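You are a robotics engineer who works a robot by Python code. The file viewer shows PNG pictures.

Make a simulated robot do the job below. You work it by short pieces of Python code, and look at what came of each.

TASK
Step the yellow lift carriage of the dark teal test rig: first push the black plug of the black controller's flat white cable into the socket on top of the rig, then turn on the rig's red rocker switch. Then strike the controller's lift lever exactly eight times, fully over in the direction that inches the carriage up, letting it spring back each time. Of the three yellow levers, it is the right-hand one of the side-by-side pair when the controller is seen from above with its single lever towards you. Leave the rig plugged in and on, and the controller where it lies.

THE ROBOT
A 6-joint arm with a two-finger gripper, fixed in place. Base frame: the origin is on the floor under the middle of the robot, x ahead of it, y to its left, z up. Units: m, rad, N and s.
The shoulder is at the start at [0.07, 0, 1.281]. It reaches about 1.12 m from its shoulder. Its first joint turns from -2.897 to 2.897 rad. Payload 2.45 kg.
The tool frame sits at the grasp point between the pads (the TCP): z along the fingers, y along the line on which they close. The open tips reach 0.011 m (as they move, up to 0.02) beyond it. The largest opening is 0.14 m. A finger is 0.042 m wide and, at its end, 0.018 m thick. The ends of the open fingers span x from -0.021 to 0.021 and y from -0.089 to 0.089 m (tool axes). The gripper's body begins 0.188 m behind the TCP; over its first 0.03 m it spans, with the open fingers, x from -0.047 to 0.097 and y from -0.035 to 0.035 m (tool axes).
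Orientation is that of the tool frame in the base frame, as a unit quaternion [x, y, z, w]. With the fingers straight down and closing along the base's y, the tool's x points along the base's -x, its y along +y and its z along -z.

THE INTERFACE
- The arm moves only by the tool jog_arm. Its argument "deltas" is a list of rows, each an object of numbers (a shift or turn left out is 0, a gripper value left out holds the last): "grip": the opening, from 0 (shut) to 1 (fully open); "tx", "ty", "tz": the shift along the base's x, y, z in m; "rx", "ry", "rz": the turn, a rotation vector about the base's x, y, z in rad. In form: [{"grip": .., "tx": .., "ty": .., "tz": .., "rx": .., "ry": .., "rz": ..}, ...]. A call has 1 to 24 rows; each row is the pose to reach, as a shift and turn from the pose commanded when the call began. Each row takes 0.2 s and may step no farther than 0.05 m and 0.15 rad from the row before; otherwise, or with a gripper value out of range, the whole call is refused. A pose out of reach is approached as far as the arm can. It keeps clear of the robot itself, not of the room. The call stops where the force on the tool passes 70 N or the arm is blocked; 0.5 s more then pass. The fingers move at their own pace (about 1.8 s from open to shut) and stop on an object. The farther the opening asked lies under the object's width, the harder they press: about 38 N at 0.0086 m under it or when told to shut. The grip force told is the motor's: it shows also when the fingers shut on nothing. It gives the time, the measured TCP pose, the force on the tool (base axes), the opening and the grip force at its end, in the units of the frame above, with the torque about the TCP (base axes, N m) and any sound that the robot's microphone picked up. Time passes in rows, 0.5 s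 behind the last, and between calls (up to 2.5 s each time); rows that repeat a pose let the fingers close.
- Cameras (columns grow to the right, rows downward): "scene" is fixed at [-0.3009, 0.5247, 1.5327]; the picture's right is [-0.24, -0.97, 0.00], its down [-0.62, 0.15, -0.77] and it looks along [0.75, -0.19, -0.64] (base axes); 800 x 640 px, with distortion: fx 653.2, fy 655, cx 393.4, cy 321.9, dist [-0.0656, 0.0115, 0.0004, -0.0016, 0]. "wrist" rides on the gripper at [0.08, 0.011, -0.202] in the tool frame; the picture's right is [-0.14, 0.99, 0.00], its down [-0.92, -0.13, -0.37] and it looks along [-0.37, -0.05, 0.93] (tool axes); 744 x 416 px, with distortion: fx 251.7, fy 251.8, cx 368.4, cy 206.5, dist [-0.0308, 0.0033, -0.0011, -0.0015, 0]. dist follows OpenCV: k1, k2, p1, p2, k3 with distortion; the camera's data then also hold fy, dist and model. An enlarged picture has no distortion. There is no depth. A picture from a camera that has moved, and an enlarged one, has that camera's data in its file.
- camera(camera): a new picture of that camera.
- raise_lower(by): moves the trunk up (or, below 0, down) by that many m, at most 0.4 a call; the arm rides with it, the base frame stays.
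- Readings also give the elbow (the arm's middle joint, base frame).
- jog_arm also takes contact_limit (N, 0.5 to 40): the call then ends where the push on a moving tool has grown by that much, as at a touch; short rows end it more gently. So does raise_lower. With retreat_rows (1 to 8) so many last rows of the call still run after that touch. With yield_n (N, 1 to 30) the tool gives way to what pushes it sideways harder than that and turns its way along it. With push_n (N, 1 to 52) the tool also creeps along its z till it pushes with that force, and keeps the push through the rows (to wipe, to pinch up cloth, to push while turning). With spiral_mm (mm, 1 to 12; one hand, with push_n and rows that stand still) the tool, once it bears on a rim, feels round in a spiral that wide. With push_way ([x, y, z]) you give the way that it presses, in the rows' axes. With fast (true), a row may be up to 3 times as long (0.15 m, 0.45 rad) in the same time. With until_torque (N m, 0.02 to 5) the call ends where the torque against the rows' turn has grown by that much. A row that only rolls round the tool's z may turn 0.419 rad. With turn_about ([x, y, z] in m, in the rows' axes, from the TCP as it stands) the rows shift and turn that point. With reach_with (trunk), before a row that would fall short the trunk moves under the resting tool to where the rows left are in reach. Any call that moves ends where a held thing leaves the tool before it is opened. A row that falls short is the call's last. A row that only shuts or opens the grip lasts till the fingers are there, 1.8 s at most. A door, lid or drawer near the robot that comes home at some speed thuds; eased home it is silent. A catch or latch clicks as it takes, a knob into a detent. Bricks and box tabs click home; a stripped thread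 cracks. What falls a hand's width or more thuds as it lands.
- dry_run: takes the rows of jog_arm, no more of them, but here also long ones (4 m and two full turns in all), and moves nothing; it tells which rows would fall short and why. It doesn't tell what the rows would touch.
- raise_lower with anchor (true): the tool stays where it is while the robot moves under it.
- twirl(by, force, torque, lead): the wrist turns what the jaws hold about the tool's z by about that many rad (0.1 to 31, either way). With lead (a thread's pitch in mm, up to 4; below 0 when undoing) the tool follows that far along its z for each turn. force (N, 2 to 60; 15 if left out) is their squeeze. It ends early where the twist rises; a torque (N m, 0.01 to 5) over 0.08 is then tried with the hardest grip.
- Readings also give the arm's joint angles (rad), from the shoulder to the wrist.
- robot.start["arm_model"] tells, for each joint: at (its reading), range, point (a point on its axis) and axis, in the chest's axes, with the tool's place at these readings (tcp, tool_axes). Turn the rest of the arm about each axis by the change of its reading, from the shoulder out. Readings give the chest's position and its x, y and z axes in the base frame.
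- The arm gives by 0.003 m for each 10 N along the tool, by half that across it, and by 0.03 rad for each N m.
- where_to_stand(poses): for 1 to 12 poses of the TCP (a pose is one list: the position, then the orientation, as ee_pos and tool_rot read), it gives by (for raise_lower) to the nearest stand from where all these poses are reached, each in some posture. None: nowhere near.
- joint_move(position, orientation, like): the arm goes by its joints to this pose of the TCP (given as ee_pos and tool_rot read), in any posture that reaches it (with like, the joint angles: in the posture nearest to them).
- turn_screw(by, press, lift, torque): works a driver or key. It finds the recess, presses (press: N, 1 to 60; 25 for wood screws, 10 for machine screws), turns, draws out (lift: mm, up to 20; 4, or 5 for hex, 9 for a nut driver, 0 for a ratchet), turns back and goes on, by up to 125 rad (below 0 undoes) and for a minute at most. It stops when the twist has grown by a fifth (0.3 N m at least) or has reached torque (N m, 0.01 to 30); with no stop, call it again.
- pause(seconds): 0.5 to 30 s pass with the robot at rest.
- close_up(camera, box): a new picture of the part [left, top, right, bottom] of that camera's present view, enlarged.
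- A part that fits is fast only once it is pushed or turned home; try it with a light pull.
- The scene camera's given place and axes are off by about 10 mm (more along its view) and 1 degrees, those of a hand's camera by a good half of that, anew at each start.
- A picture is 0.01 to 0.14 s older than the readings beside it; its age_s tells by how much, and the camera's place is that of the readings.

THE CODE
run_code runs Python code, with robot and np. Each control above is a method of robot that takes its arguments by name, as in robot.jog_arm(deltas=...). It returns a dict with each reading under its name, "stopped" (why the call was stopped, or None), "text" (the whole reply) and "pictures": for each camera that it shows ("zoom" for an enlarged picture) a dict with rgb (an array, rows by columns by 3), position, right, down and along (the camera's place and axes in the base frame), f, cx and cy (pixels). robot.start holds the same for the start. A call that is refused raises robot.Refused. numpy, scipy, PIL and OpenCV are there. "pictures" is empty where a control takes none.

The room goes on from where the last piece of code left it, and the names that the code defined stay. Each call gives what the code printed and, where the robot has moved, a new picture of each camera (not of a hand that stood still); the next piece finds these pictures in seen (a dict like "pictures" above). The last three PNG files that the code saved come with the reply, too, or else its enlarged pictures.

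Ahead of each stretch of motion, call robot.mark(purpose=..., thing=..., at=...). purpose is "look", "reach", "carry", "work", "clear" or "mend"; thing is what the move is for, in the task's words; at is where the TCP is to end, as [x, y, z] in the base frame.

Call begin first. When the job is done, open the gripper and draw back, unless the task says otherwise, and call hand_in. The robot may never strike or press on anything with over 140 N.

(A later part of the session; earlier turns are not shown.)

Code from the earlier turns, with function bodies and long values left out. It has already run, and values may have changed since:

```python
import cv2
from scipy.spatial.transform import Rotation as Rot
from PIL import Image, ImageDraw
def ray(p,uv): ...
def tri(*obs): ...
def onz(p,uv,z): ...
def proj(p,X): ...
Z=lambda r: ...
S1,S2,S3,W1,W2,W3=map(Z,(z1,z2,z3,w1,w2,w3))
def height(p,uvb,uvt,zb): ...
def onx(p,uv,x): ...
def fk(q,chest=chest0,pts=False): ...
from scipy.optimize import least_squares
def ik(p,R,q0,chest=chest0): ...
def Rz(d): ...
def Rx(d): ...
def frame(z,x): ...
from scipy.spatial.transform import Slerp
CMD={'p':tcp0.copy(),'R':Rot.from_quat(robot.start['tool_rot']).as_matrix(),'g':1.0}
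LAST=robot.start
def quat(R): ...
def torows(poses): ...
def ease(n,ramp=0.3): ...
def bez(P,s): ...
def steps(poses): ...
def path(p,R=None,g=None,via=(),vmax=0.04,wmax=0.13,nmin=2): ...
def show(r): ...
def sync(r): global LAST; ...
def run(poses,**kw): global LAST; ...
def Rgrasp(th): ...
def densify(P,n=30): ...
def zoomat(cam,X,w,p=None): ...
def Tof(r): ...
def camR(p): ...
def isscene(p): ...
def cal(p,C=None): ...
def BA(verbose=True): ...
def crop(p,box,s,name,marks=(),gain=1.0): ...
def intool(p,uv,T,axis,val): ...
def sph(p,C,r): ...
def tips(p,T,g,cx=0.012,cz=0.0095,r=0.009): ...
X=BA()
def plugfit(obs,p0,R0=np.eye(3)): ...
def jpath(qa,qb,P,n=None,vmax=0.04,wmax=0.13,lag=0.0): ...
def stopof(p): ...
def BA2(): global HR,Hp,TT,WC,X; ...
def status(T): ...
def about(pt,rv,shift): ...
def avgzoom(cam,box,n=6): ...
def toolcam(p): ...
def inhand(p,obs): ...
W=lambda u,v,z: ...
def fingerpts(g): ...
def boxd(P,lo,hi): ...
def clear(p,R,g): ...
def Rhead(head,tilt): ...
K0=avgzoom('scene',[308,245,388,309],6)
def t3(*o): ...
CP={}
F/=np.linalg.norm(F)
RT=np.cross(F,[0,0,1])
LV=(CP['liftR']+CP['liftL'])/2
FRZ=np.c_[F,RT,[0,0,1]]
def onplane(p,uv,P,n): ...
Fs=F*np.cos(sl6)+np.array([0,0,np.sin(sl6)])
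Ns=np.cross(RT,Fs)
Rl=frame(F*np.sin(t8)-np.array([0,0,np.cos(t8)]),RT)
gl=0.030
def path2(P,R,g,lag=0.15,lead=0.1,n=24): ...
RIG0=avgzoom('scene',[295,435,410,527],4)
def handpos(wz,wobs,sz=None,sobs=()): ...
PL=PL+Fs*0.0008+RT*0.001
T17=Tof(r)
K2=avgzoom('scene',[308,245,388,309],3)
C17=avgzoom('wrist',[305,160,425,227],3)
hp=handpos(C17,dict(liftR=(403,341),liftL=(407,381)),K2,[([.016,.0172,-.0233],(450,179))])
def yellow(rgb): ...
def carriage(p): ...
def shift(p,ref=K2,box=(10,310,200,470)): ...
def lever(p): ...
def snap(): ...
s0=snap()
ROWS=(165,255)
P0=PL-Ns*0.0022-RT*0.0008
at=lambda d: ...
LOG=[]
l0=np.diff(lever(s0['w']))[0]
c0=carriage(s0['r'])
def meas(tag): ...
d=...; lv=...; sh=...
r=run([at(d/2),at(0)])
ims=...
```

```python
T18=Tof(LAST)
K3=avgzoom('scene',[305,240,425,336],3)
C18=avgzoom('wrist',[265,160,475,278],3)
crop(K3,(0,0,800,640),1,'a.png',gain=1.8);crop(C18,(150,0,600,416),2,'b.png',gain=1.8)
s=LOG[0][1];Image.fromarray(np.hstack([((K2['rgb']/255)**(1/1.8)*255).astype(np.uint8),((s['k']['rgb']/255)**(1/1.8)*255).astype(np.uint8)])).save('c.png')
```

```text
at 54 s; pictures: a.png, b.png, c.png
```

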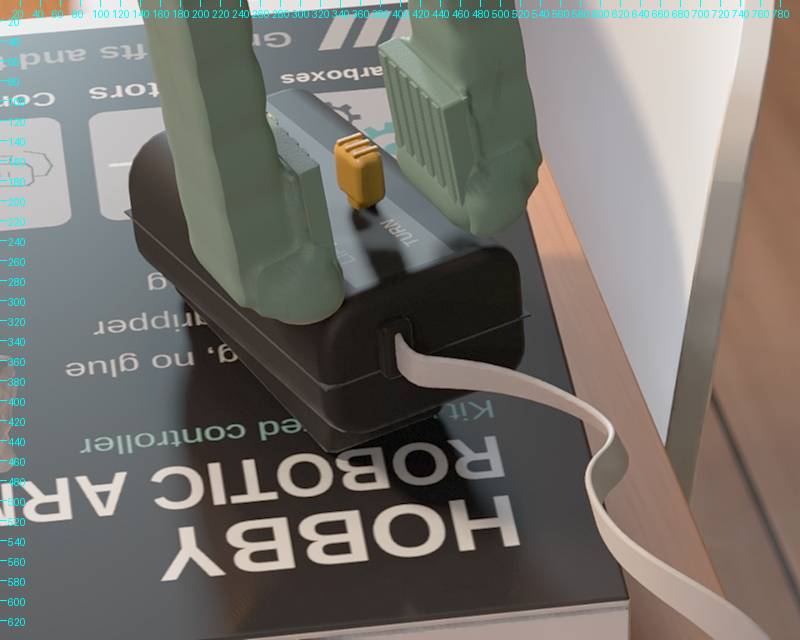

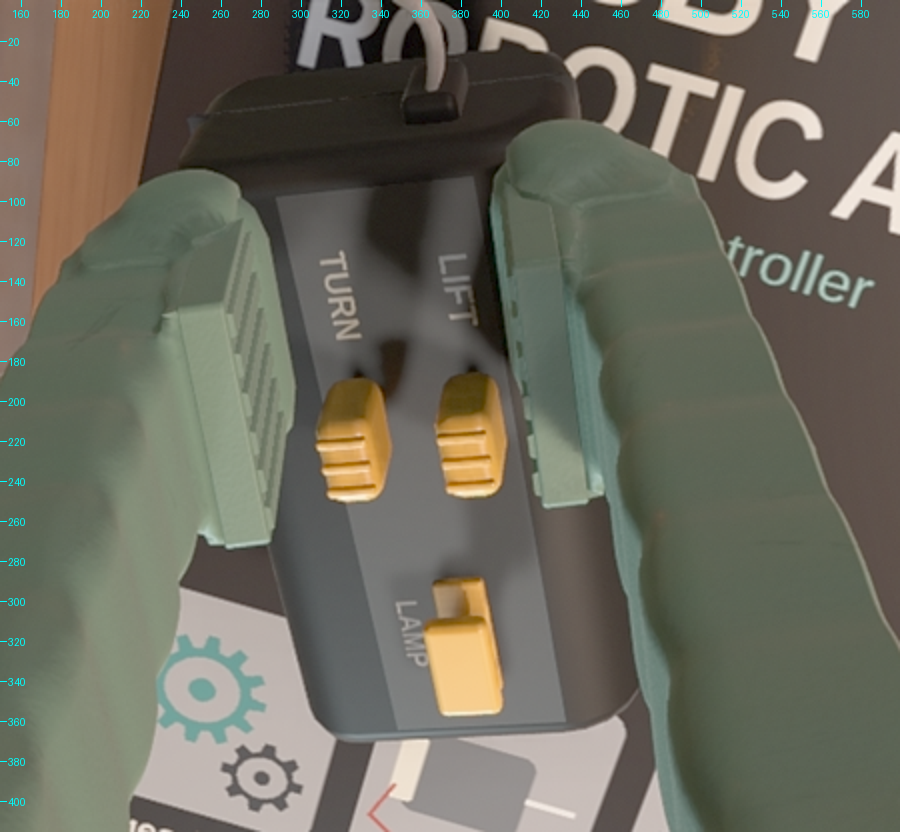

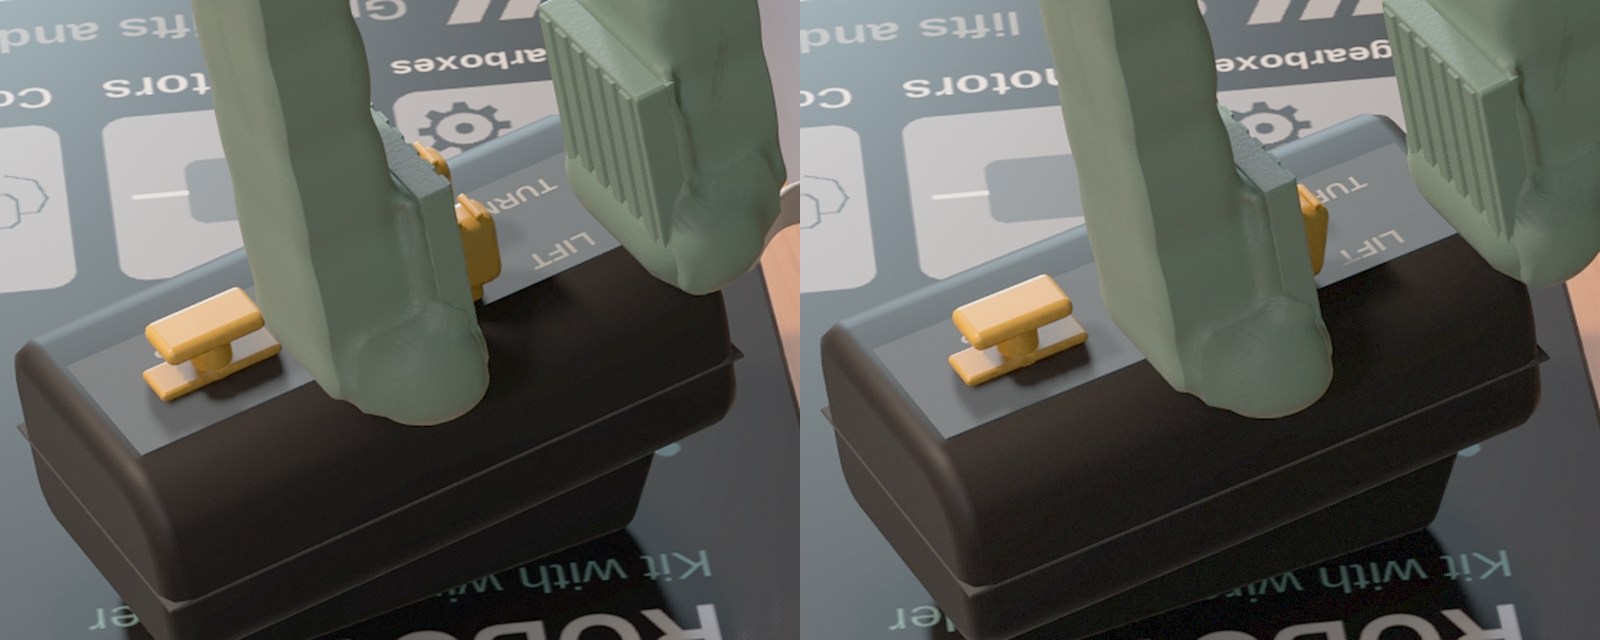

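```python
CEN=(CP['FR']+CP['FL']+CP['BR']+CP['BL'])/4
def ctrlfit(obs,x0):
    obs=[(cal(p),n,uv) for p,n,uv in obs]
    def f(x): 
        R=Rot.from_rotvec(x[3:]).as_matrix();return np.concatenate([proj(p,CEN+x[:3]+R@(CP[n]-CEN))-uv for p,n,uv in obs])
    s=least_squares(f,x0,x_scale=[.01]*3+[.2]*3);print(s.fun.round(1));return s.x[:3],Rot.from_rotvec(s.x[3:]).as_matrix()
dc,Rc=ctrlfit([(C18,'FR',(386,87)),(C18,'FL',(287,97)),(C18,'BR',(432,360)),(C18,'BL',(348,363)),(C18,'liftL',(370,229)),(C18,'liftR',(391,228)),(C18,'turnR',(333,231.5)),(K3,'turnR',(346,148))],np.r_[0,0,0,0,0,-1.5])
print(CEN,dc,Rot.from_matrix(Rc).as_euler('ZXY',degrees=True))
A=np.eye(2)-Rc[:2,:2];ctr=CEN[:2]+np.linalg.solve(A,dc[:2]);print('centre',ctr,FRZ.T@(np.r_[ctr,LV[2]]-LV))
print('bottom corner before',onz(cal(K2),(628,527),.8485),FRZ.T@(onz(cal(K2),(628,527),.8485)-LV),'now',onz(cal(K3),(335,451),.8485))
loc=lambda P:FRZ.T@(Rc.T@(P-CEN-dc)+CEN-LV)
for n,o in dict(seamFL=[(K3,(529,315)),(C18,(243,58))],seamFR=[(K3,(326,388)),(C18,(437,36))],gland=[(K3,(398,337)),(C18,(366,44))]).items():
    P,e=t3(*o);print(n,P,loc(P),e)
print(FRZ.T@(onz(cal(S2),(178,492),.8485)-LV))
d1,R1_=ctrlfit([(LOG[0][1]['k'],n,uv) for n,uv in dict(BR=(146,440),BL=(74,348),lampFR=(272,304),lampBR=(176,341),lampFL=(247,275)).items()]+[(LOG[0][1]['w'],n,uv) for n,uv in dict(FL=(254,270),turnR=(443,255)).items()],np.zeros(6));print(FRZ.T@d1,np.degrees(FRZ.T@Rot.from_matrix(R1_).as_rotvec()))
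```

```text
[-0.8  0.1  0.8  0.5  0.2 -0.8 -0.   0.7  1.   1.6  2.8  0.6  0.9 -0.6
  4.7  0.1]
[0.5663 0.3998 0.9013] [ 0.0159 -0.0144 -0.0006] [-89.3491   0.311   -0.3202]
centre [0.5669 0.3846] [ 0.0033 -0.0049  0.    ]
bottom corner before [0.5625 0.3582 0.8485] [ 0.0271  0.0075 -0.0706] now [0.5418 0.3892 0.8485]
seamFL [0.539  0.3387 0.8848] [ 0.0445 -0.0393 -0.0337] [0.0009, 0.0009]
seamFR [0.5201 0.3942 0.8857] [ 0.0447  0.0194 -0.0324] [0.0002, 0.0002]
gland [0.5239 0.3752 0.8951] [ 0.0472  0.0001 -0.0231] [0.0004, 0.0004]
[-0.053   0.0051 -0.0706]
[-2.3  0.7  1.6 -1.3  1.4  0.9  1.7 -1.3  1.6  1.3  0.1 -0.5  3.5  2.1]
[ 0.0027 -0.0021 -0.0019] [ 0.1349 -2.1085 -2.5773]
at 54 s; pictures: none, as the robot has not moved
```

```python
crop(LOG[0][1]['w'],(340,100,520,310),5,'a.png',gain=1.2);crop(s0['w'],(310,95,490,305),5,'b.png',gain=1.2)
crop(LOG[0][1]['k'],(420,130,600,320),4,'c.png',gain=1.5)
```

```text
at 54 s; pictures: a.png, b.png, c.png
```

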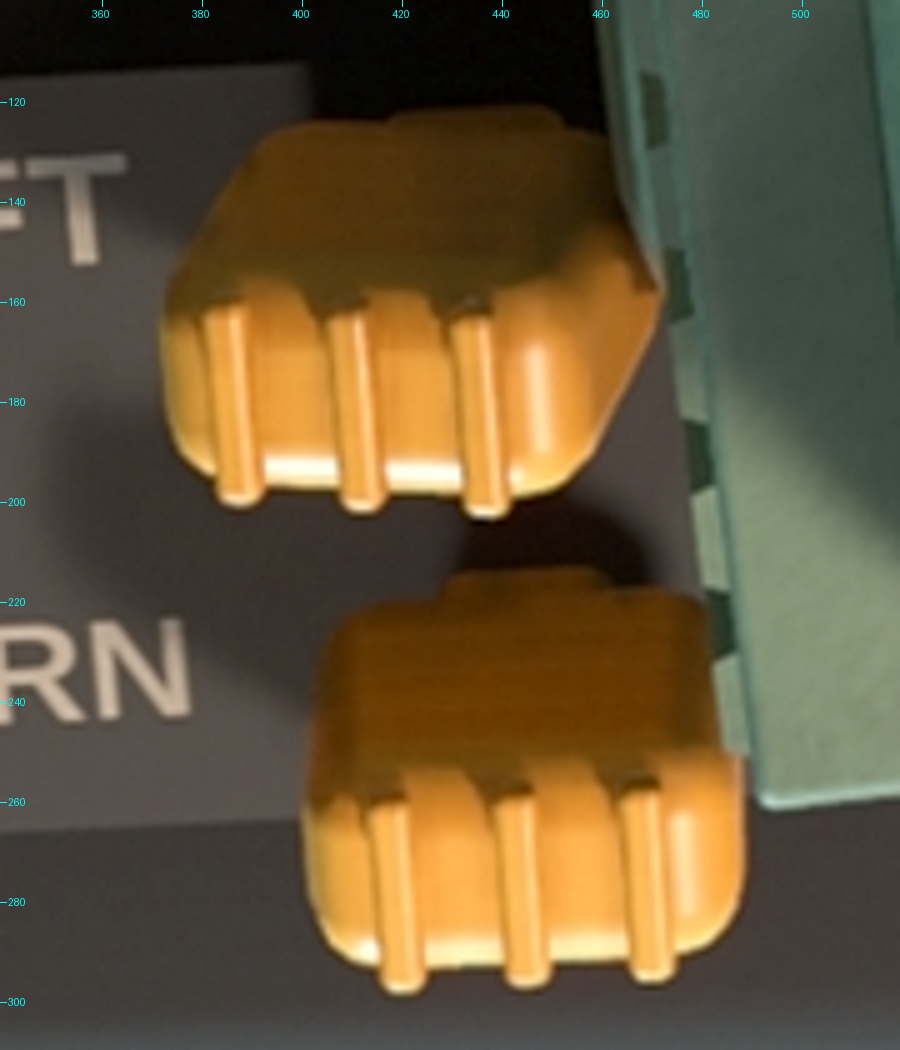

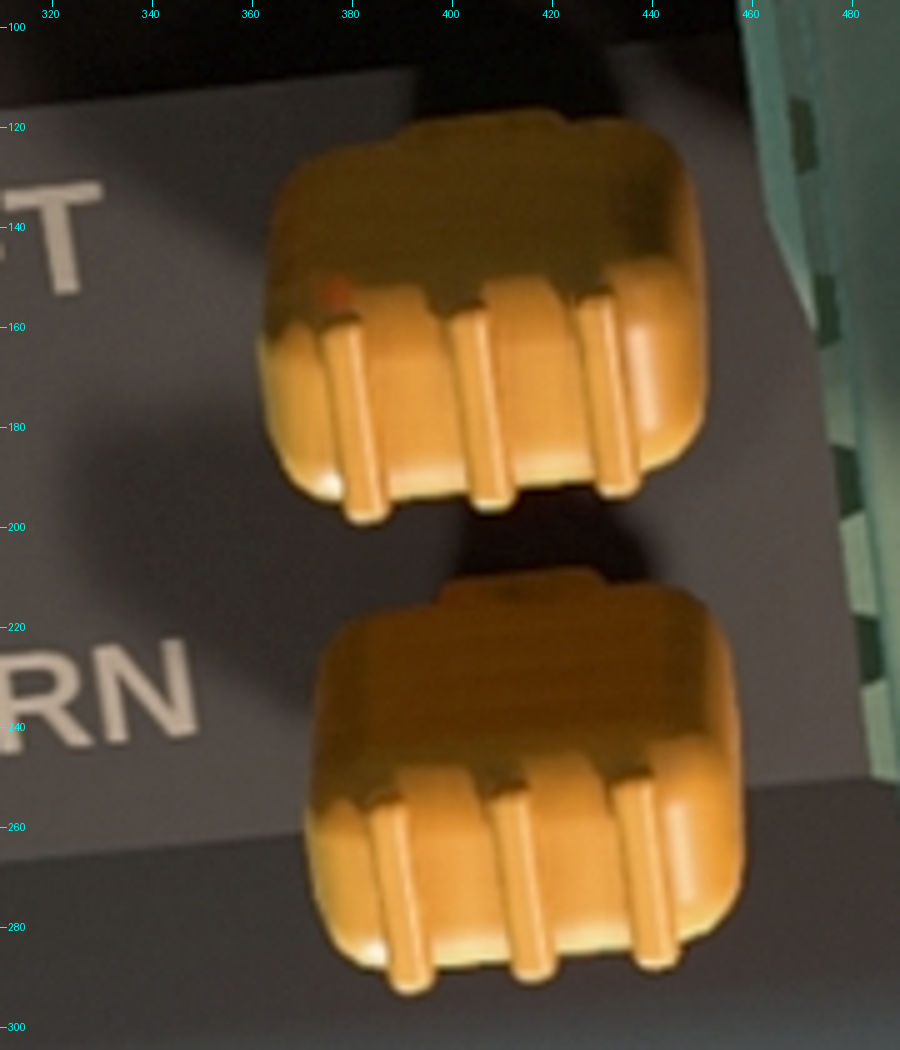

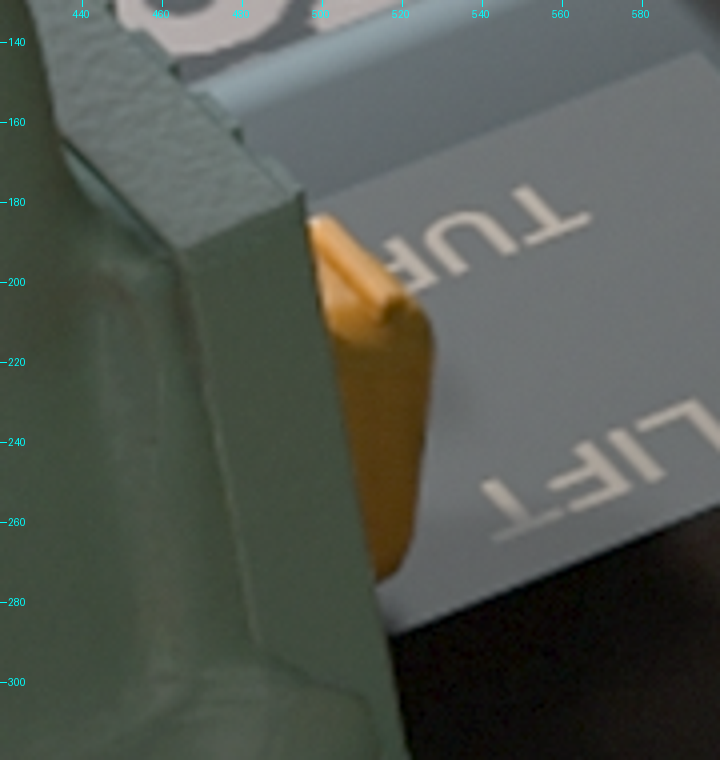

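```python
Rc2=Rz(-89.35);mv=lambda P:CEN+dc*[1,1,0]+Rc2@(P-CEN)
LV2=mv(LV);F2_=Rc2@F;RT2=Rc2@RT;Fs2=Rc2@Fs;Ns2=Rc2@Ns;FRZ2=np.c_[F2_,RT2,[0,0,1]];FRN2=np.c_[Fs2,RT2,Ns2]
print(LV2,t3((K3,(346,148)),(C18,(333,231.5))),mv(CP['turnR']),onz(cal(C18),(380.5,228.5),LV[2]))
def cclear(p,R,g):
    L=(p+fingerpts(g)@R.T-LV2)@FRN2
    return np.array([boxd(L,[-.0072,-.004,-.017],[.0072,.004,0]),boxd(L,[-.0072,-.021,-.017],[.0072,-.013,0]),boxd(L,[-.052,-.0128,-.017],[-.031,-.0035,-.0065]),boxd(L,[-.068,-.030,-.05],[.043,.012,-.0167])])
DOME=np.array([-.012,gl/2+.0095,.0105])
for tl in (10,15,20,25,30):
    t=np.radians(tl);Rb=frame(-F2_*np.sin(t)-np.array([0,0,np.cos(t)]),F2_)
    PBk=LV2+FRN2@[.0072+.0095+.0045,.0012,-.0025]-Rb@DOME
    print(tl,PBk,ik(PBk,Rb,LAST['joint angles'])[0],cclear(PBk,Rb,gl),cclear(PBk+F2_*-.011,Rb,gl))
print('now',FRN2.T@(CMD['p']+CMD['R']@DOME-LV2),cclear(CMD['p'],CMD['R'],gl))
```

```text
[0.5686 0.3903 0.9191] (array([0.5727, 0.3774, 0.9181]), [0.0007, 0.0007]) [0.5722 0.3769 0.919 ] [0.5679 0.3898 0.9191]
10 [0.5428 0.357  0.9271] [-0.6767  0.7564  0.      1.8668 -0.1709  0.3592  0.5067] [0.0053 0.0105 0.0443 0.    ] [0.     0.0049 0.0338 0.    ]
15 [0.5422 0.3568 0.9259] [-0.6955  0.7358  0.      1.9509 -0.4237  0.2298  0.7723] [0.0052 0.0106 0.0443 0.    ] [0.     0.0051 0.0336 0.    ]
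20 [0.5417 0.3566 0.9246] [-0.7157  0.7253  0.      2.0281 -1.1198  0.1451  1.4845] [0.0052 0.0107 0.044  0.    ] [0.     0.0052 0.0333 0.    ]
25 [0.5413 0.3565 0.9233] [-0.7373  0.7256  0.      2.0979 -2.0325  0.1901  2.4168] [0.005  0.0109 0.0438 0.    ] [0.     0.0053 0.033  0.    ]
30 [0.5409 0.3564 0.922 ] [-0.7601  0.7373  0.      2.1594 -2.4     0.317   2.8077] [0.0049 0.0111 0.0435 0.    ] [0.     0.0052 0.0327 0.    ]
now [ 0.01    0.0179 -0.0099] [0.0047 0.     0.0369 0.    ]
at 54 s; pictures: none, as the robot has not moved
```

```python
t=np.radians(24);Rb=frame(F2_*np.sin(t)-np.array([0,0,np.cos(t)]),F2_)
dome=lambda f,r,n:LV2+FRN2@np.array([f,r,n])/1000-Rb@DOME
B0=(7.2+9.5+5.0,1.2,-3.5)
d0=FRN2.T@(CMD['p']+CMD['R']@DOME-LV2)*1000;sl=Slerp([0,1],Rot.from_matrix([CMD['R'],Rb]));PE=[]
for s in ease(8):
    R=sl(np.clip((s-.12)/.88,0,1)).as_matrix();P=bez([d0,d0+[0,-1,16],np.array(B0)+[6,8,6],B0],s)/1000
    PE.append((LV2+FRN2@P-R@DOME,R,None))
print(steps(PE))
for p,R,g in PE: print(p,cclear(p,R,gl),ik(p,R,LAST['joint angles'])[0])
print(cclear(dome(B0[0]-10,*B0[1:]),Rb,gl))
```

```text
(np.float64(0.005024473071836763), 0.07940077817602537)
[0.5482 0.3782 0.9264] [0.0045 0.0002 0.0372 0.    ] [-0.7337  0.8902  0.      1.5528 -0.1847  0.7645  0.5574]
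[0.5481 0.377  0.9313] [0.0035 0.0041 0.0384 0.0035] [-0.7219  0.8933  0.      1.5275 -0.1491  0.8058  0.5149]
[0.5472 0.3743 0.9352] [0.004  0.0074 0.041  0.0082] [-0.694   0.9194  0.      1.4586 -0.075   0.9022  0.4277]
[0.5459 0.3708 0.937 ] [0.0045 0.0104 0.0435 0.0091] [-0.6669  0.9528  0.      1.3882 -0.0163  0.9986  0.3582]
[0.545  0.3668 0.937 ] [0.0062 0.0136 0.0452 0.0085] [-0.6404  0.9947  0.      1.3116  0.0314  1.0967  0.3015]
[0.5454 0.3629 0.9355] [0.0065 0.0138 0.0457 0.0067] [-0.6144  1.047   0.      1.2229  0.0706  1.1998  0.255 ]
[0.5475 0.36   0.9334] [0.0059 0.0107 0.0445 0.0046] [-0.5932  1.1007  0.      1.1336  0.0982  1.2926  0.2232]
[0.5489 0.359  0.9324] [0.0051 0.0092 0.0436 0.0037] [-0.5852  1.1246  0.      1.0936  0.1078  1.3312  0.2125]
[0.     0.0047 0.0337 0.0037]
at 54 s; pictures: none, as the robot has not moved
```

```python
robot.mark(purpose='reach',thing="controller's lift lever, from its other side",at=[float(v) for v in PE[-1][0]])
r=run(PE);T19=Tof(r)
KB=[310,245,400,317];WB=[305,190,425,257]
K4=avgzoom('scene',KB,3);C19=avgzoom('wrist',[290,175,460,270],3)
crop(K4,(0,0,800,640),1,'a.png',gain=1.6);crop(C19,(150,0,600,416),2,'b.png',gain=1.6)
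print(FRN2.T@(T19[0]-CMD['p']),FRN2.T@(fk(LAST['joint angles'])[0]-CMD['p']))
```

```text
{'stopped': None, 'time_s': 56.4, 'ee_pos': [0.5484, 0.3588, 0.9335], 'tool_rot': [-0.159, 0.965, -0.032, -0.205], 'ft_force': [-0.1, 0.0, -0.8], 'ft_torque': [0.02, -0.01, 0.03], 'gripper_width': 0.03, 'finger_force': 0.0, 'joint angles': [-0.586, 1.119, 0.0, 1.1, 0.112, 1.328, 0.211], 'chest position': [0.0395, 0.0015, 1.2809]}
   >> ["joints allow a turn about the tool's z of: [2.793, -3.142]"]
[ 0.0006 -0.0001  0.001 ] [0.0008 0.0017 0.0016]
at 56 s; pictures: scene, wrist, a.png, b.png
```

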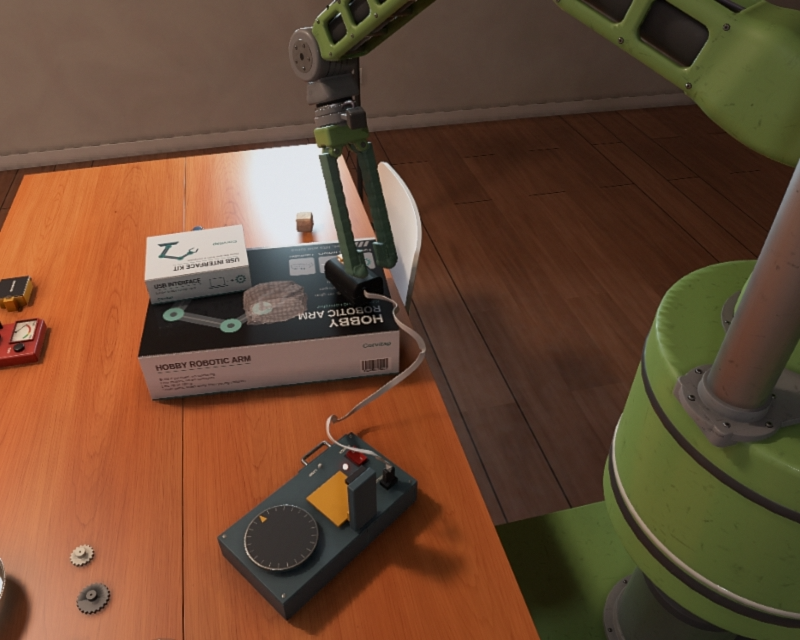

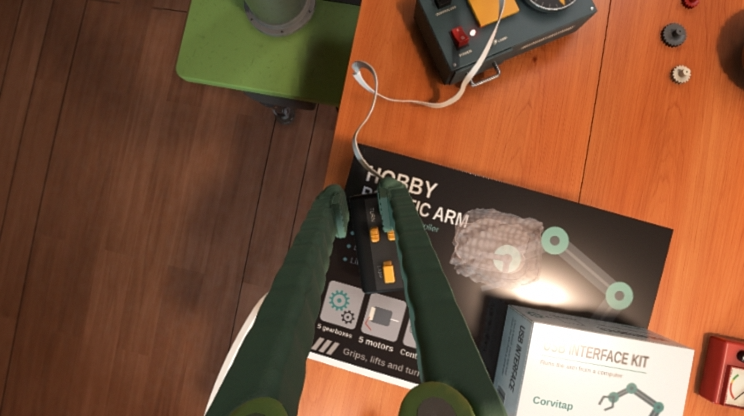

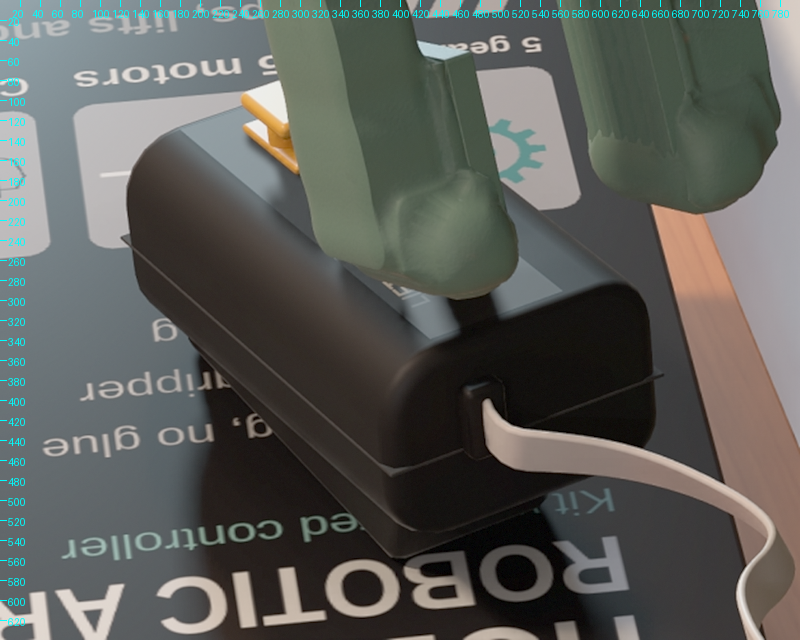

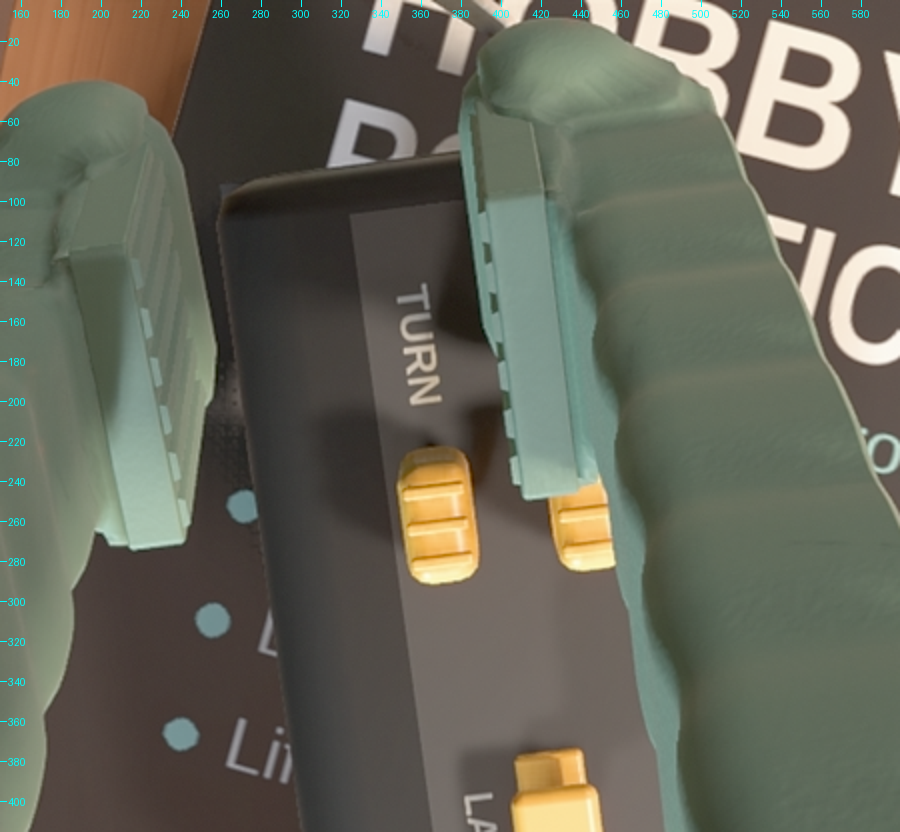

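```python
CP0=dict(CP);CP={n:mv(P) for n,P in CP0.items()}
hp=handpos(C19,dict(liftL=(428.5,257),turnR=(383,261),FL=(324,106)),K4,[([.016,.0172,-.0233],(471,54))]);print(FRN2.T@(hp-CMD['p']),FRN2.T@(hp+Rb@DOME-LV2))
print(proj(cal(K4),CP['FL']),proj(cal(K4),CP['FR']),proj(cal(K4),CP['BR']))
WB=[320,195,440,262]
def snap():
    return dict(k=Z(robot.close_up(camera='scene',box=KB)),w=Z(robot.close_up(camera='wrist',box=WB)),r=Z(robot.close_up(camera='scene',box=[295,435,410,527])))
s1=snap()
def lever2(p):
    m=yellow(p['rgb']).astype(np.uint8);m[:,:280]=0;m[:,520:]=0;m[:100]=0;m[310:]=0;m=cv2.morphologyEx(m,cv2.MORPH_CLOSE,np.ones((5,5)));m=cv2.morphologyEx(m,cv2.MORPH_OPEN,np.ones((3,3)))
    n,l,st,c=cv2.connectedComponentsWithStats(m);ks=sorted(1+np.argsort(-st[1:,4])[:2],key=lambda k:c[k,0])
    return [int(st[k,1]+st[k,3]) for k in ks]
print(lever2(s1['w']),shift(s1['k'],K4,(80,100,262,200)),carriage(s1['r'])-c0)
crop(s1['w'],(0,0,744,416),1,'a.png',gain=1.3)
```

```text
[-0.   0.  -2.  -1.2 -0.7  0.1  2.3 -0.  -1.1  0.2 -0.6]
[-0.     -0.0004  0.0009] [ 0.0217  0.0008 -0.0026]
[568.4084 287.5137] [436.2434 335.259 ] [184.9735 125.1804]
[292, 283] [-0.0006  0.0019] 0.0
at 56 s; pictures: a.png
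```

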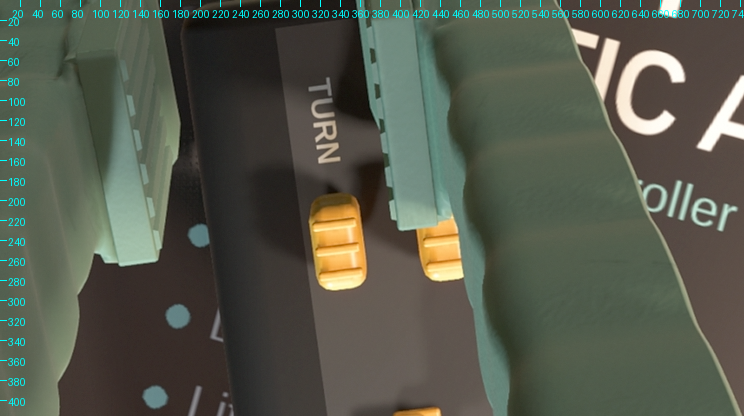

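```python
robot.mark(purpose='work',thing="strike the controller's lift lever",at=[float(v) for v in dome(B0[0]-8.5,*B0[1:])])
atb=lambda d:(dome(B0[0]-d,*B0[1:]),Rb,None)
LOG2=[];l0=np.diff(lever2(s1['w']))[0]
def meas(tag):
    s=snap()
    try: lv=(np.diff(lever2(s['w']))[0]-l0)/6.1
    except Exception: lv=np.nan
    sh=shift(s['k'],K4,(340,365,520,490));ch=(carriage(s['r'])-c0)*1000
    LOG2.append((tag,s));print('   ==',tag,'lever mm',round(lv,2),'ctrl mm',sh.round(2),'carriage mm',round(ch,2));return lv,sh,ch
def sheet(L):
    Image.fromarray(np.vstack([np.hstack([s['w']['rgb'][60:340,200:580],cv2.resize(s['k']['rgb'],(350,280)),cv2.resize(s['r']['rgb'],(350,280))]) for t,s in L])).save('a.png')
d=7;r=run([atb(2),atb(5),atb(d)]);lv,sh,ch=meas(d)
while d<13 and np.linalg.norm(sh)<0.12 and not r['stopped'] and ch<15 and (lv<4.3 or ch>0.7):
    d+=1;r=run([atb(d)]);lv,sh,ch=meas(d)
r=run([atb(d/2),atb(1)]);meas('back');sheet(LOG2)
```

```text
{'stopped': None, 'time_s': 57.3, 'ee_pos': [0.5552, 0.3608, 0.9324], 'tool_rot': [-0.159, 0.965, -0.032, -0.205], 'ft_force': [-0.2, -0.5, 0.3], 'ft_torque': [-0.01, 0.01, 0.03], 'gripper_width': 0.03, 'finger_force': 0.2, 'joint angles': [-0.583, 1.138, 0.0, 1.061, 0.108, 1.347, 0.211], 'chest position': [0.0395, 0.0014, 1.2809]}
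   >> ["joints allow a turn about the tool's z of: [2.793, -3.142]"]
   == 7 lever mm 1.15 ctrl mm [ 0.01 -0.01] carriage mm 0.0
{'stopped': None, 'time_s': 57.8, 'ee_pos': [0.5567, 0.3596, 0.9324], 'tool_rot': [-0.159, 0.965, -0.032, -0.204], 'ft_force': [-0.6, 0.1, 0.3], 'ft_torque': [0.01, 0.01, 0.02], 'gripper_width': 0.03, 'finger_force': 0.1, 'joint angles': [-0.583, 1.14, 0.0, 1.059, 0.108, 1.347, 0.211], 'chest position': [0.0394, 0.0013, 1.2809]}
   >> ["joints allow a turn about the tool's z of: [2.793, -3.142]"]
   == 8 lever mm 1.48 ctrl mm [ 0.01 -0.01] carriage mm 0.0
{'stopped': None, 'time_s': 58.3, 'ee_pos': [0.5566, 0.3605, 0.9324], 'tool_rot': [-0.159, 0.965, -0.032, -0.204], 'ft_force': [-0.8, 0.3, 0.2], 'ft_torque': [0.01, 0.04, -0.01], 'gripper_width': 0.03, 'finger_force': 0.0, 'joint angles': [-0.583, 1.143, 0.0, 1.051, 0.108, 1.353, 0.211], 'chest position': [0.0395, 0.0013, 1.2809]}
   >> ["joints allow a turn about the tool's z of: [2.793, -3.142]"]
   == 9 lever mm 2.79 ctrl mm [-0.68  0.07] carriage mm 0.0
{'stopped': None, 'time_s': 59.2, 'ee_pos': [0.5511, 0.3594, 0.9326], 'tool_rot': [-0.159, 0.965, -0.032, -0.204], 'ft_force': [0.3, 0.7, 0.6], 'ft_torque': [0.0, 0.01, 0.05], 'gripper_width': 0.03, 'finger_force': 0.1, 'joint angles': [-0.585, 1.124, 0.0, 1.091, 0.11, 1.33, 0.211], 'chest position': [0.0394, 0.0013, 1.2809]}
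   >> ["joints allow a turn about the tool's z of: [2.793, -3.142]"]
   == back lever mm 0.33 ctrl mm [-0.62  0.11] carriage mm 0.0
at 59 s; pictures: scene, wrist, a.png
```

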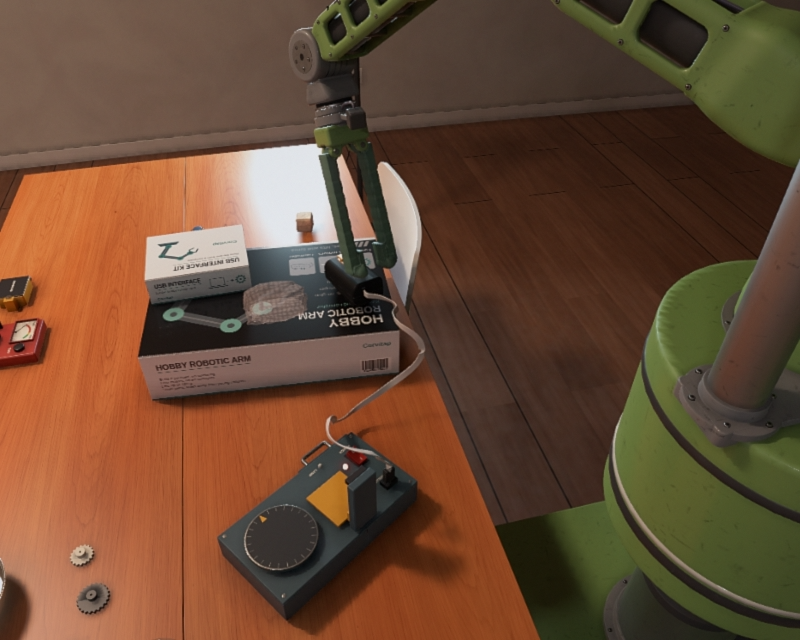

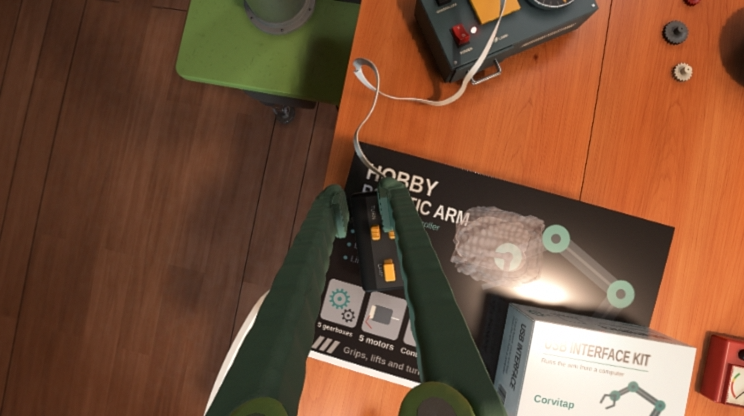

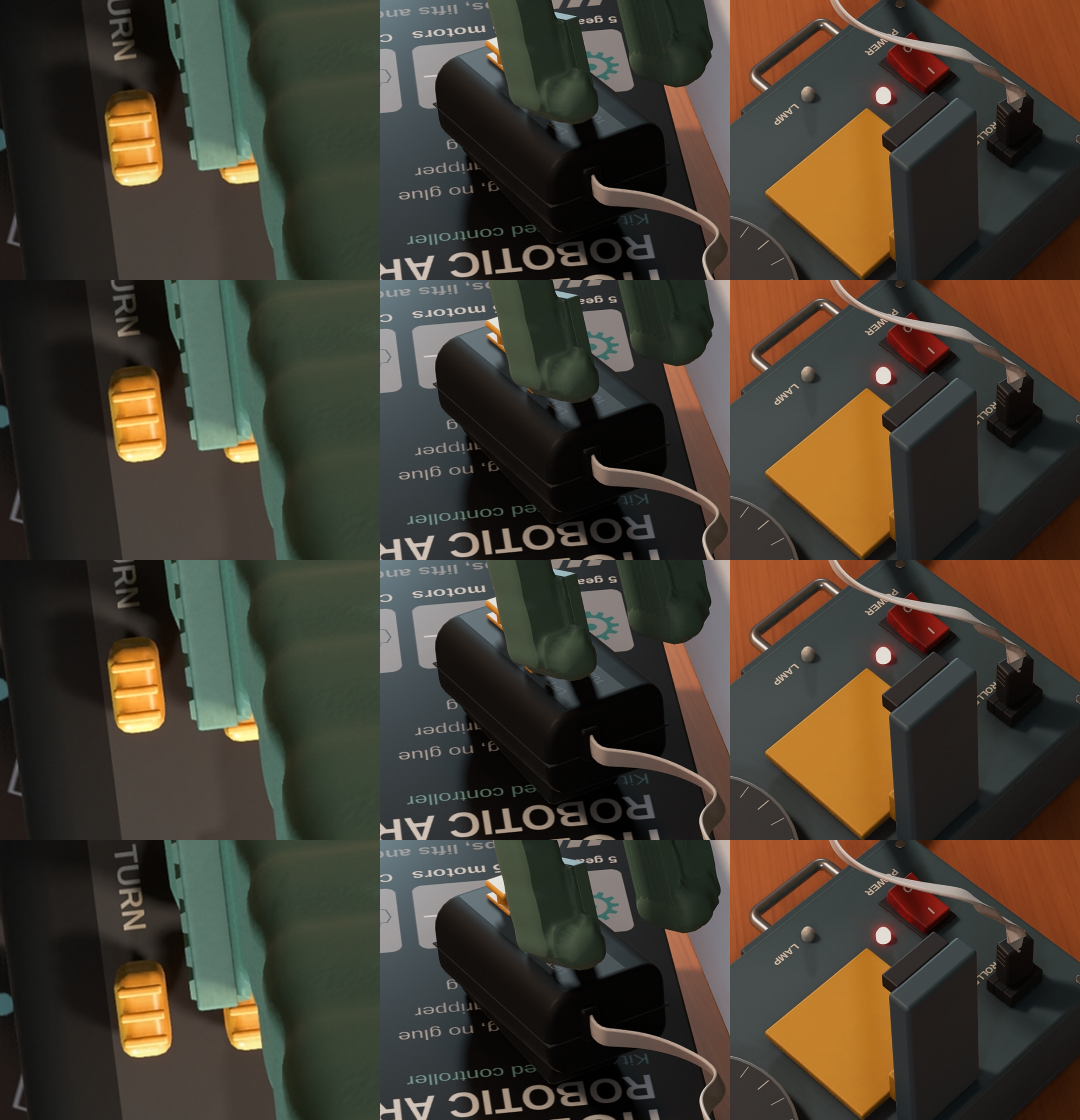

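```python
TOP=(3.3,0.0,9.5)
robot.mark(purpose='reach',thing="ribbed top of the controller's lift lever",at=[float(v) for v in dome(*TOP)])
PF=path(dome(TOP[0],TOP[1],11.5),Rb,None,via=[dome(21,1,13),dome(8,0,15)],vmax=0.007)
print([cclear(p,R,gl)[0].round(4) for p,R,g in PF])
PF+=[(dome(TOP[0],TOP[1],n),Rb,None) for n in np.arange(10.7,3.5,-0.8)];print(len(PF))
pre=dict(CMD);r=run(PF,contact_limit=2.5)
print(FRN2.T@(np.array(r['ee_pos'])+Rb@DOME-LV2),FRN2.T@(fk(r['joint angles'])[0]+Rb@DOME-LV2))
K5=avgzoom('scene',KB,3);C20=avgzoom('wrist',WB,3);print(shift(K5,LOG2[-1][1]['k'],(340,365,520,490)))
crop(K5,(0,0,800,640),1,'a.png',gain=1.6);crop(C20,(150,0,600,416),2,'b.png',gain=1.6)
```

```text
[np.float64(0.004), np.float64(0.0054), np.float64(0.0047), np.float64(0.0039), np.float64(0.0035), np.float64(0.0027), np.float64(0.002)]
16
{'stopped': "stopped in row 16: the force on the tool changed by as much as was asked; the commanded pose now lies on the row's line, as far along as the tool got", 'time_s': 62.9, 'ee_pos': [0.567, 0.3632, 0.9414], 'tool_rot': [-0.159, 0.965, -0.032, -0.204], 'ft_force': [-0.1, -0.7, 2.5], 'ft_torque': [0.04, -0.01, 0.02], 'gripper_width': 0.03, 'finger_force': 0.1, 'joint angles': [-0.578, 1.155, 0.0, 0.998, 0.105, 1.393, 0.211], 'chest position': [0.0394, 0.0013, 1.2809]}
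   >> ["joints allow a turn about the tool's z of: [2.793, -3.142]", "stopped in row 16: the force on the tool changed by as much as was asked; the commanded pose now lies on the row's line, as far along as the tool got"]
[ 0.0042 -0.0006  0.0074] [0.0046 0.001  0.0079]
[ 0.0042 -0.0096]
at 63 s; pictures: scene, wrist, a.png, b.png
```

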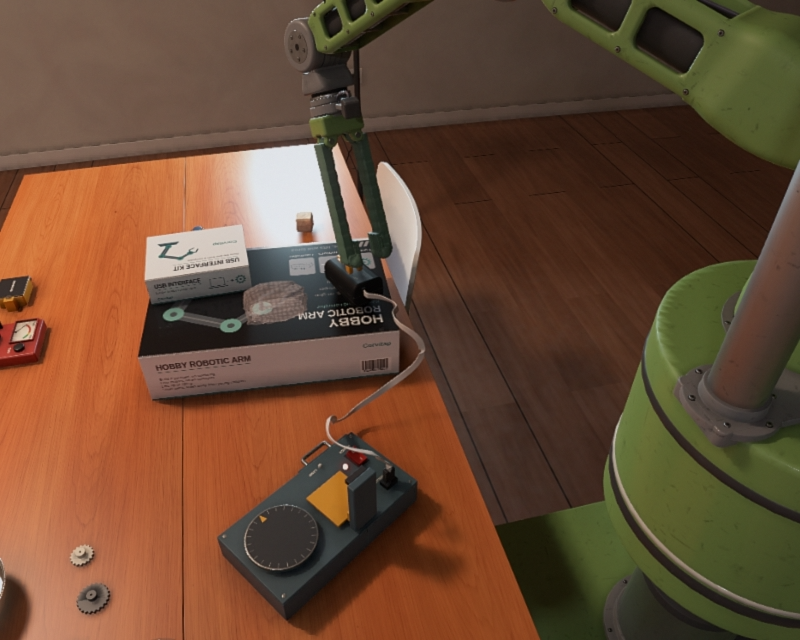

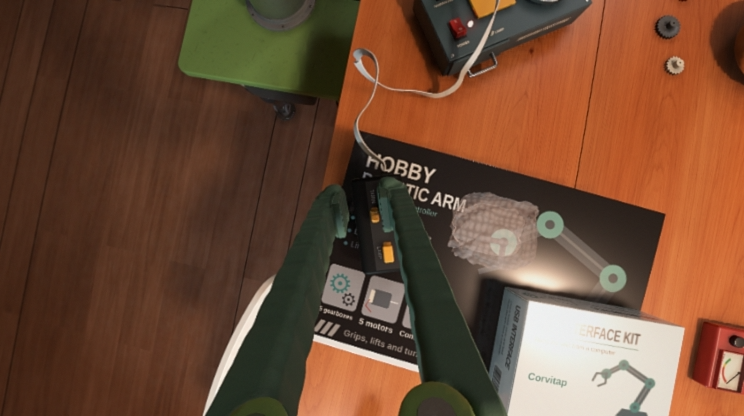

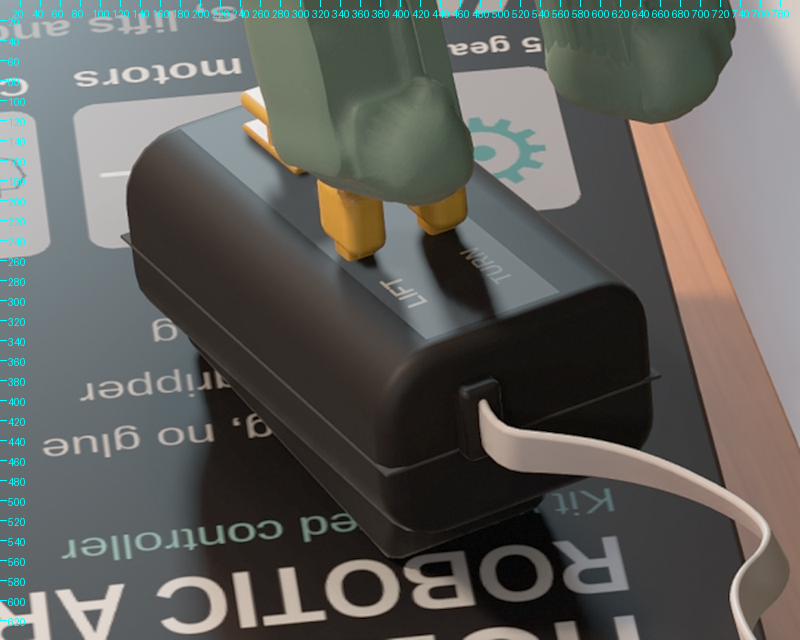

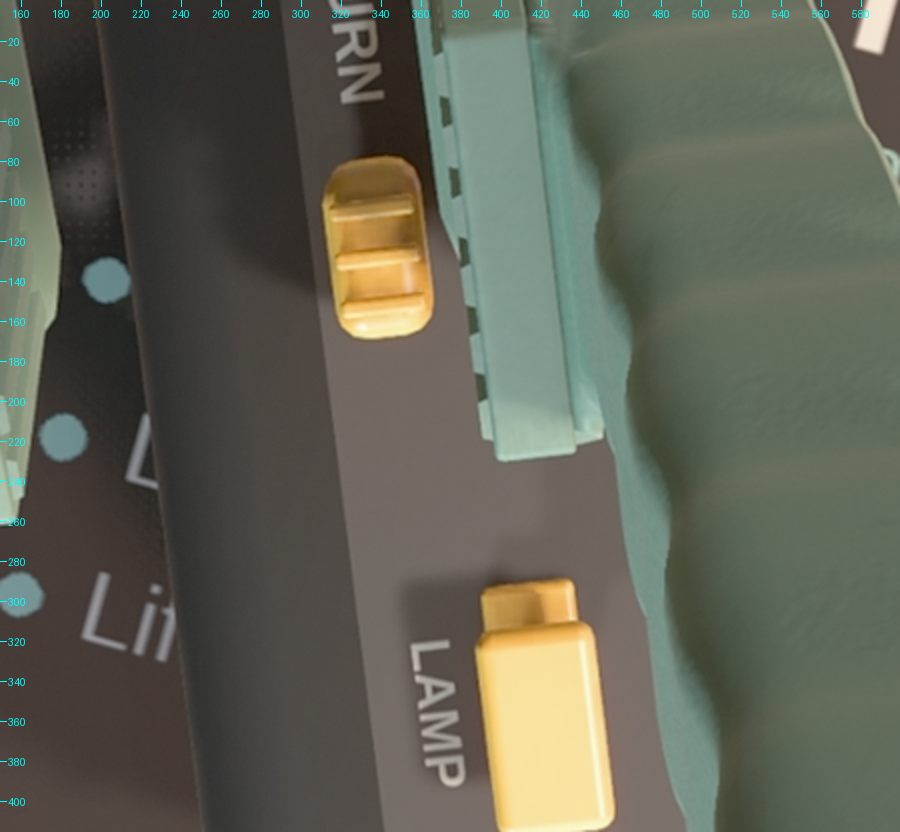

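```python
CMD['p']=dome(TOP[0],TOP[1],6.2);CMD['R']=Rb
def arc(a,n0,s0=4.2):
    a=np.radians(a);s=s0-9*a
    return np.array([TOP[0]+30*np.sin(a)+s*np.cos(a)-s0,TOP[1],n0+30*(np.cos(a)-1)-s*np.sin(a)])
row=lambda v:(dome(*v),Rb,None)
KREF=K5;LOG3=[]
def meas(tag,r):
    s=dict(k=Z(robot.close_up(camera='scene',box=KB)),r=Z(robot.close_up(camera='scene',box=[295,435,410,527])))
    sh=shift(s['k'],KREF,(340,365,520,490));sh2=shift(s['k'],KREF,(80,100,225,200));ch=(carriage(s['r'])-c0)*1000;f=FRZ2.T@np.array(r['ft_force'])
    LOG3.append((tag,s));print('   ==',tag,'force',f.round(1),'front',sh.round(2),'rear',sh2.round(2),'carriage mm',round(ch,2));return f,max(np.linalg.norm(sh),np.linalg.norm(sh2)),ch
def sheet(L):
    Image.fromarray(np.hstack([np.vstack([cv2.resize(s['k']['rgb'][100:340,260:520],(325,300)),cv2.resize(s['r']['rgb'],(325,260))]) for t,s in L])).save('a.png')
robot.mark(purpose='work',thing="strike the controller's lift lever (1 of 8)",at=[float(v) for v in dome(*arc(22,5.3))])
n0=5.3;a=15;r=run([row(arc(x,n0)) for x in (2,8,a)]);f,mvd,ch=meas(a,r)
while a<36 and mvd<0.25 and ch<12 and not r['stopped']:
    n0+=np.clip((f[2]-3.5)*0.2,-.5,.6);a+=4;r=run([row(arc(a,n0))]);f,mvd,ch=meas((a,round(n0,2)),r)
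e=arc(a,n0);r=run([row(e+[-1,0,3.5]),row([TOP[0]+5,0,9]),row([TOP[0],0,9])]);meas('up',r);sheet(LOG3)
```

```text
{'stopped': None, 'time_s': 63.7, 'ee_pos': [0.5608, 0.3607, 0.9417], 'tool_rot': [-0.159, 0.966, -0.03, -0.203], 'ft_force': [-0.9, 0.0, 3.0], 'ft_torque': [0.05, 0.01, 0.0], 'gripper_width': 0.03, 'finger_force': 0.1, 'joint angles': [-0.579, 1.14, 0.0, 1.037, 0.108, 1.368, 0.209], 'chest position': [0.0391, 0.0011, 1.2809]}
   >> ["joints allow a turn about the tool's z of: [2.793, -3.142]"]
   == 15 force [0.9 0.3 3. ] front [0. 0.] rear [-0.02  0.01] carriage mm 0.0
{'stopped': None, 'time_s': 64.6, 'ee_pos': [0.5598, 0.3608, 0.9408], 'tool_rot': [-0.158, 0.966, -0.03, -0.203], 'ft_force': [0.1, -0.1, 2.6], 'ft_torque': [0.04, 0.01, 0.0], 'gripper_width': 0.03, 'finger_force': 0.1, 'joint angles': [-0.579, 1.136, 0.0, 1.044, 0.108, 1.365, 0.209], 'chest position': [0.0392, 0.0012, 1.2809]}
   >> ["joints allow a turn about the tool's z of: [2.793, -3.142]"]
   == (19, np.float64(5.2)) force [-0.1 -0.1  2.6] front [-0.  0.] rear [-0.03 -0.  ] carriage mm 0.07
{'stopped': None, 'time_s': 65.2, 'ee_pos': [0.5585, 0.3602, 0.9398], 'tool_rot': [-0.16, 0.965, -0.031, -0.204], 'ft_force': [-0.9, -0.5, 3.1], 'ft_torque': [0.14, 0.0, 0.02], 'gripper_width': 0.03, 'finger_force': 0.0, 'joint angles': [-0.579, 1.134, 0.0, 1.049, 0.108, 1.361, 0.208], 'chest position': [0.039, 0.0011, 1.2809]}
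   >> ["joints allow a turn about the tool's z of: [2.793, -3.142]"]
   == (23, np.float64(5.02)) force [ 1.  -0.2  3.1] front [-0.  0.] rear [-0.02 -0.01] carriage mm 0.07
{'stopped': None, 'time_s': 65.8, 'ee_pos': [0.5584, 0.3599, 0.9397], 'tool_rot': [-0.159, 0.965, -0.031, -0.204], 'ft_force': [0.3, 0.3, 4.8], 'ft_torque': [0.17, -0.02, 0.01], 'gripper_width': 0.03, 'finger_force': 0.8, 'joint angles': [-0.579, 1.134, 0.0, 1.049, 0.108, 1.361, 0.208], 'chest position': [0.0391, 0.0012, 1.2809]}
   >> ["joints allow a turn about the tool's z of: [2.793, -3.142]"]
   == (27, np.float64(4.94)) force [-0.4  0.2  4.8] front [-0.    0.01] rear [ 0.03 -0.01] carriage mm 0.07
{'stopped': None, 'time_s': 66.5, 'ee_pos': [0.5573, 0.3596, 0.9395], 'tool_rot': [-0.159, 0.965, -0.033, -0.204], 'ft_force': [0.7, 0.3, 3.1], 'ft_torque': [0.04, -0.06, -0.03], 'gripper_width': 0.03, 'finger_force': 0.0, 'joint angles': [-0.581, 1.134, 0.0, 1.052, 0.106, 1.361, 0.211], 'chest position': [0.0393, 0.0012, 1.2809]}
   >> ["joints allow a turn about the tool's z of: [2.793, -3.142]"]
   == (31, np.float64(5.2)) force [-0.8  0.1  3.1] front [0.   0.01] rear [0.01 0.01] carriage mm 0.07
{'stopped': None, 'time_s': 66.9, 'ee_pos': [0.5552, 0.3593, 0.9378], 'tool_rot': [-0.159, 0.965, -0.033, -0.204], 'ft_force': [0.9, 0.4, 3.8], 'ft_torque': [0.08, -0.02, -0.02], 'gripper_width': 0.03, 'finger_force': 0.0, 'joint angles': [-0.581, 1.129, 0.0, 1.065, 0.108, 1.354, 0.211], 'chest position': [0.0391, 0.0011, 1.2809]}
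   >> ["joints allow a turn about the tool's z of: [2.793, -3.142]"]
   == (35, np.float64(5.12)) force [-1.   0.1  3.8] front [0.01 0.01] rear [0.04 0.04] carriage mm 0.07
{'stopped': None, 'time_s': 67.3, 'ee_pos': [0.5551, 0.3595, 0.9375], 'tool_rot': [-0.159, 0.965, -0.033, -0.204], 'ft_force': [1.3, -0.2, 5.7], 'ft_torque': [0.13, -0.02, -0.02], 'gripper_width': 0.03, 'finger_force': 0.1, 'joint angles': [-0.583, 1.129, 0.0, 1.065, 0.108, 1.354, 0.211], 'chest position': [0.0392, 0.0011, 1.2809]}
   >> ["joints allow a turn about the tool's z of: [2.793, -3.142]"]
   == (39, np.float64(5.18)) force [-1.2 -0.6  5.7] front [0.01 0.02] rear [0.04 0.05] carriage mm 0.07
{'stopped': None, 'time_s': 68.4, 'ee_pos': [0.5674, 0.363, 0.9436], 'tool_rot': [-0.159, 0.965, -0.036, -0.206], 'ft_force': [-0.1, -0.2, 0.0], 'ft_torque': [0.0, 0.03, -0.03], 'gripper_width': 0.03, 'finger_force': 0.1, 'joint angles': [-0.578, 1.161, 0.0, 0.983, 0.103, 1.407, 0.215], 'chest position': [0.0394, 0.0013, 1.2809]}
   >> ["joints allow a turn about the tool's z of: [2.793, -3.142]"]
   == up force [ 0.2 -0.2  0. ] front [0.02 0.01] rear [ 0.11 -0.01] carriage mm 1.13
at 69 s; pictures: scene, wrist
```

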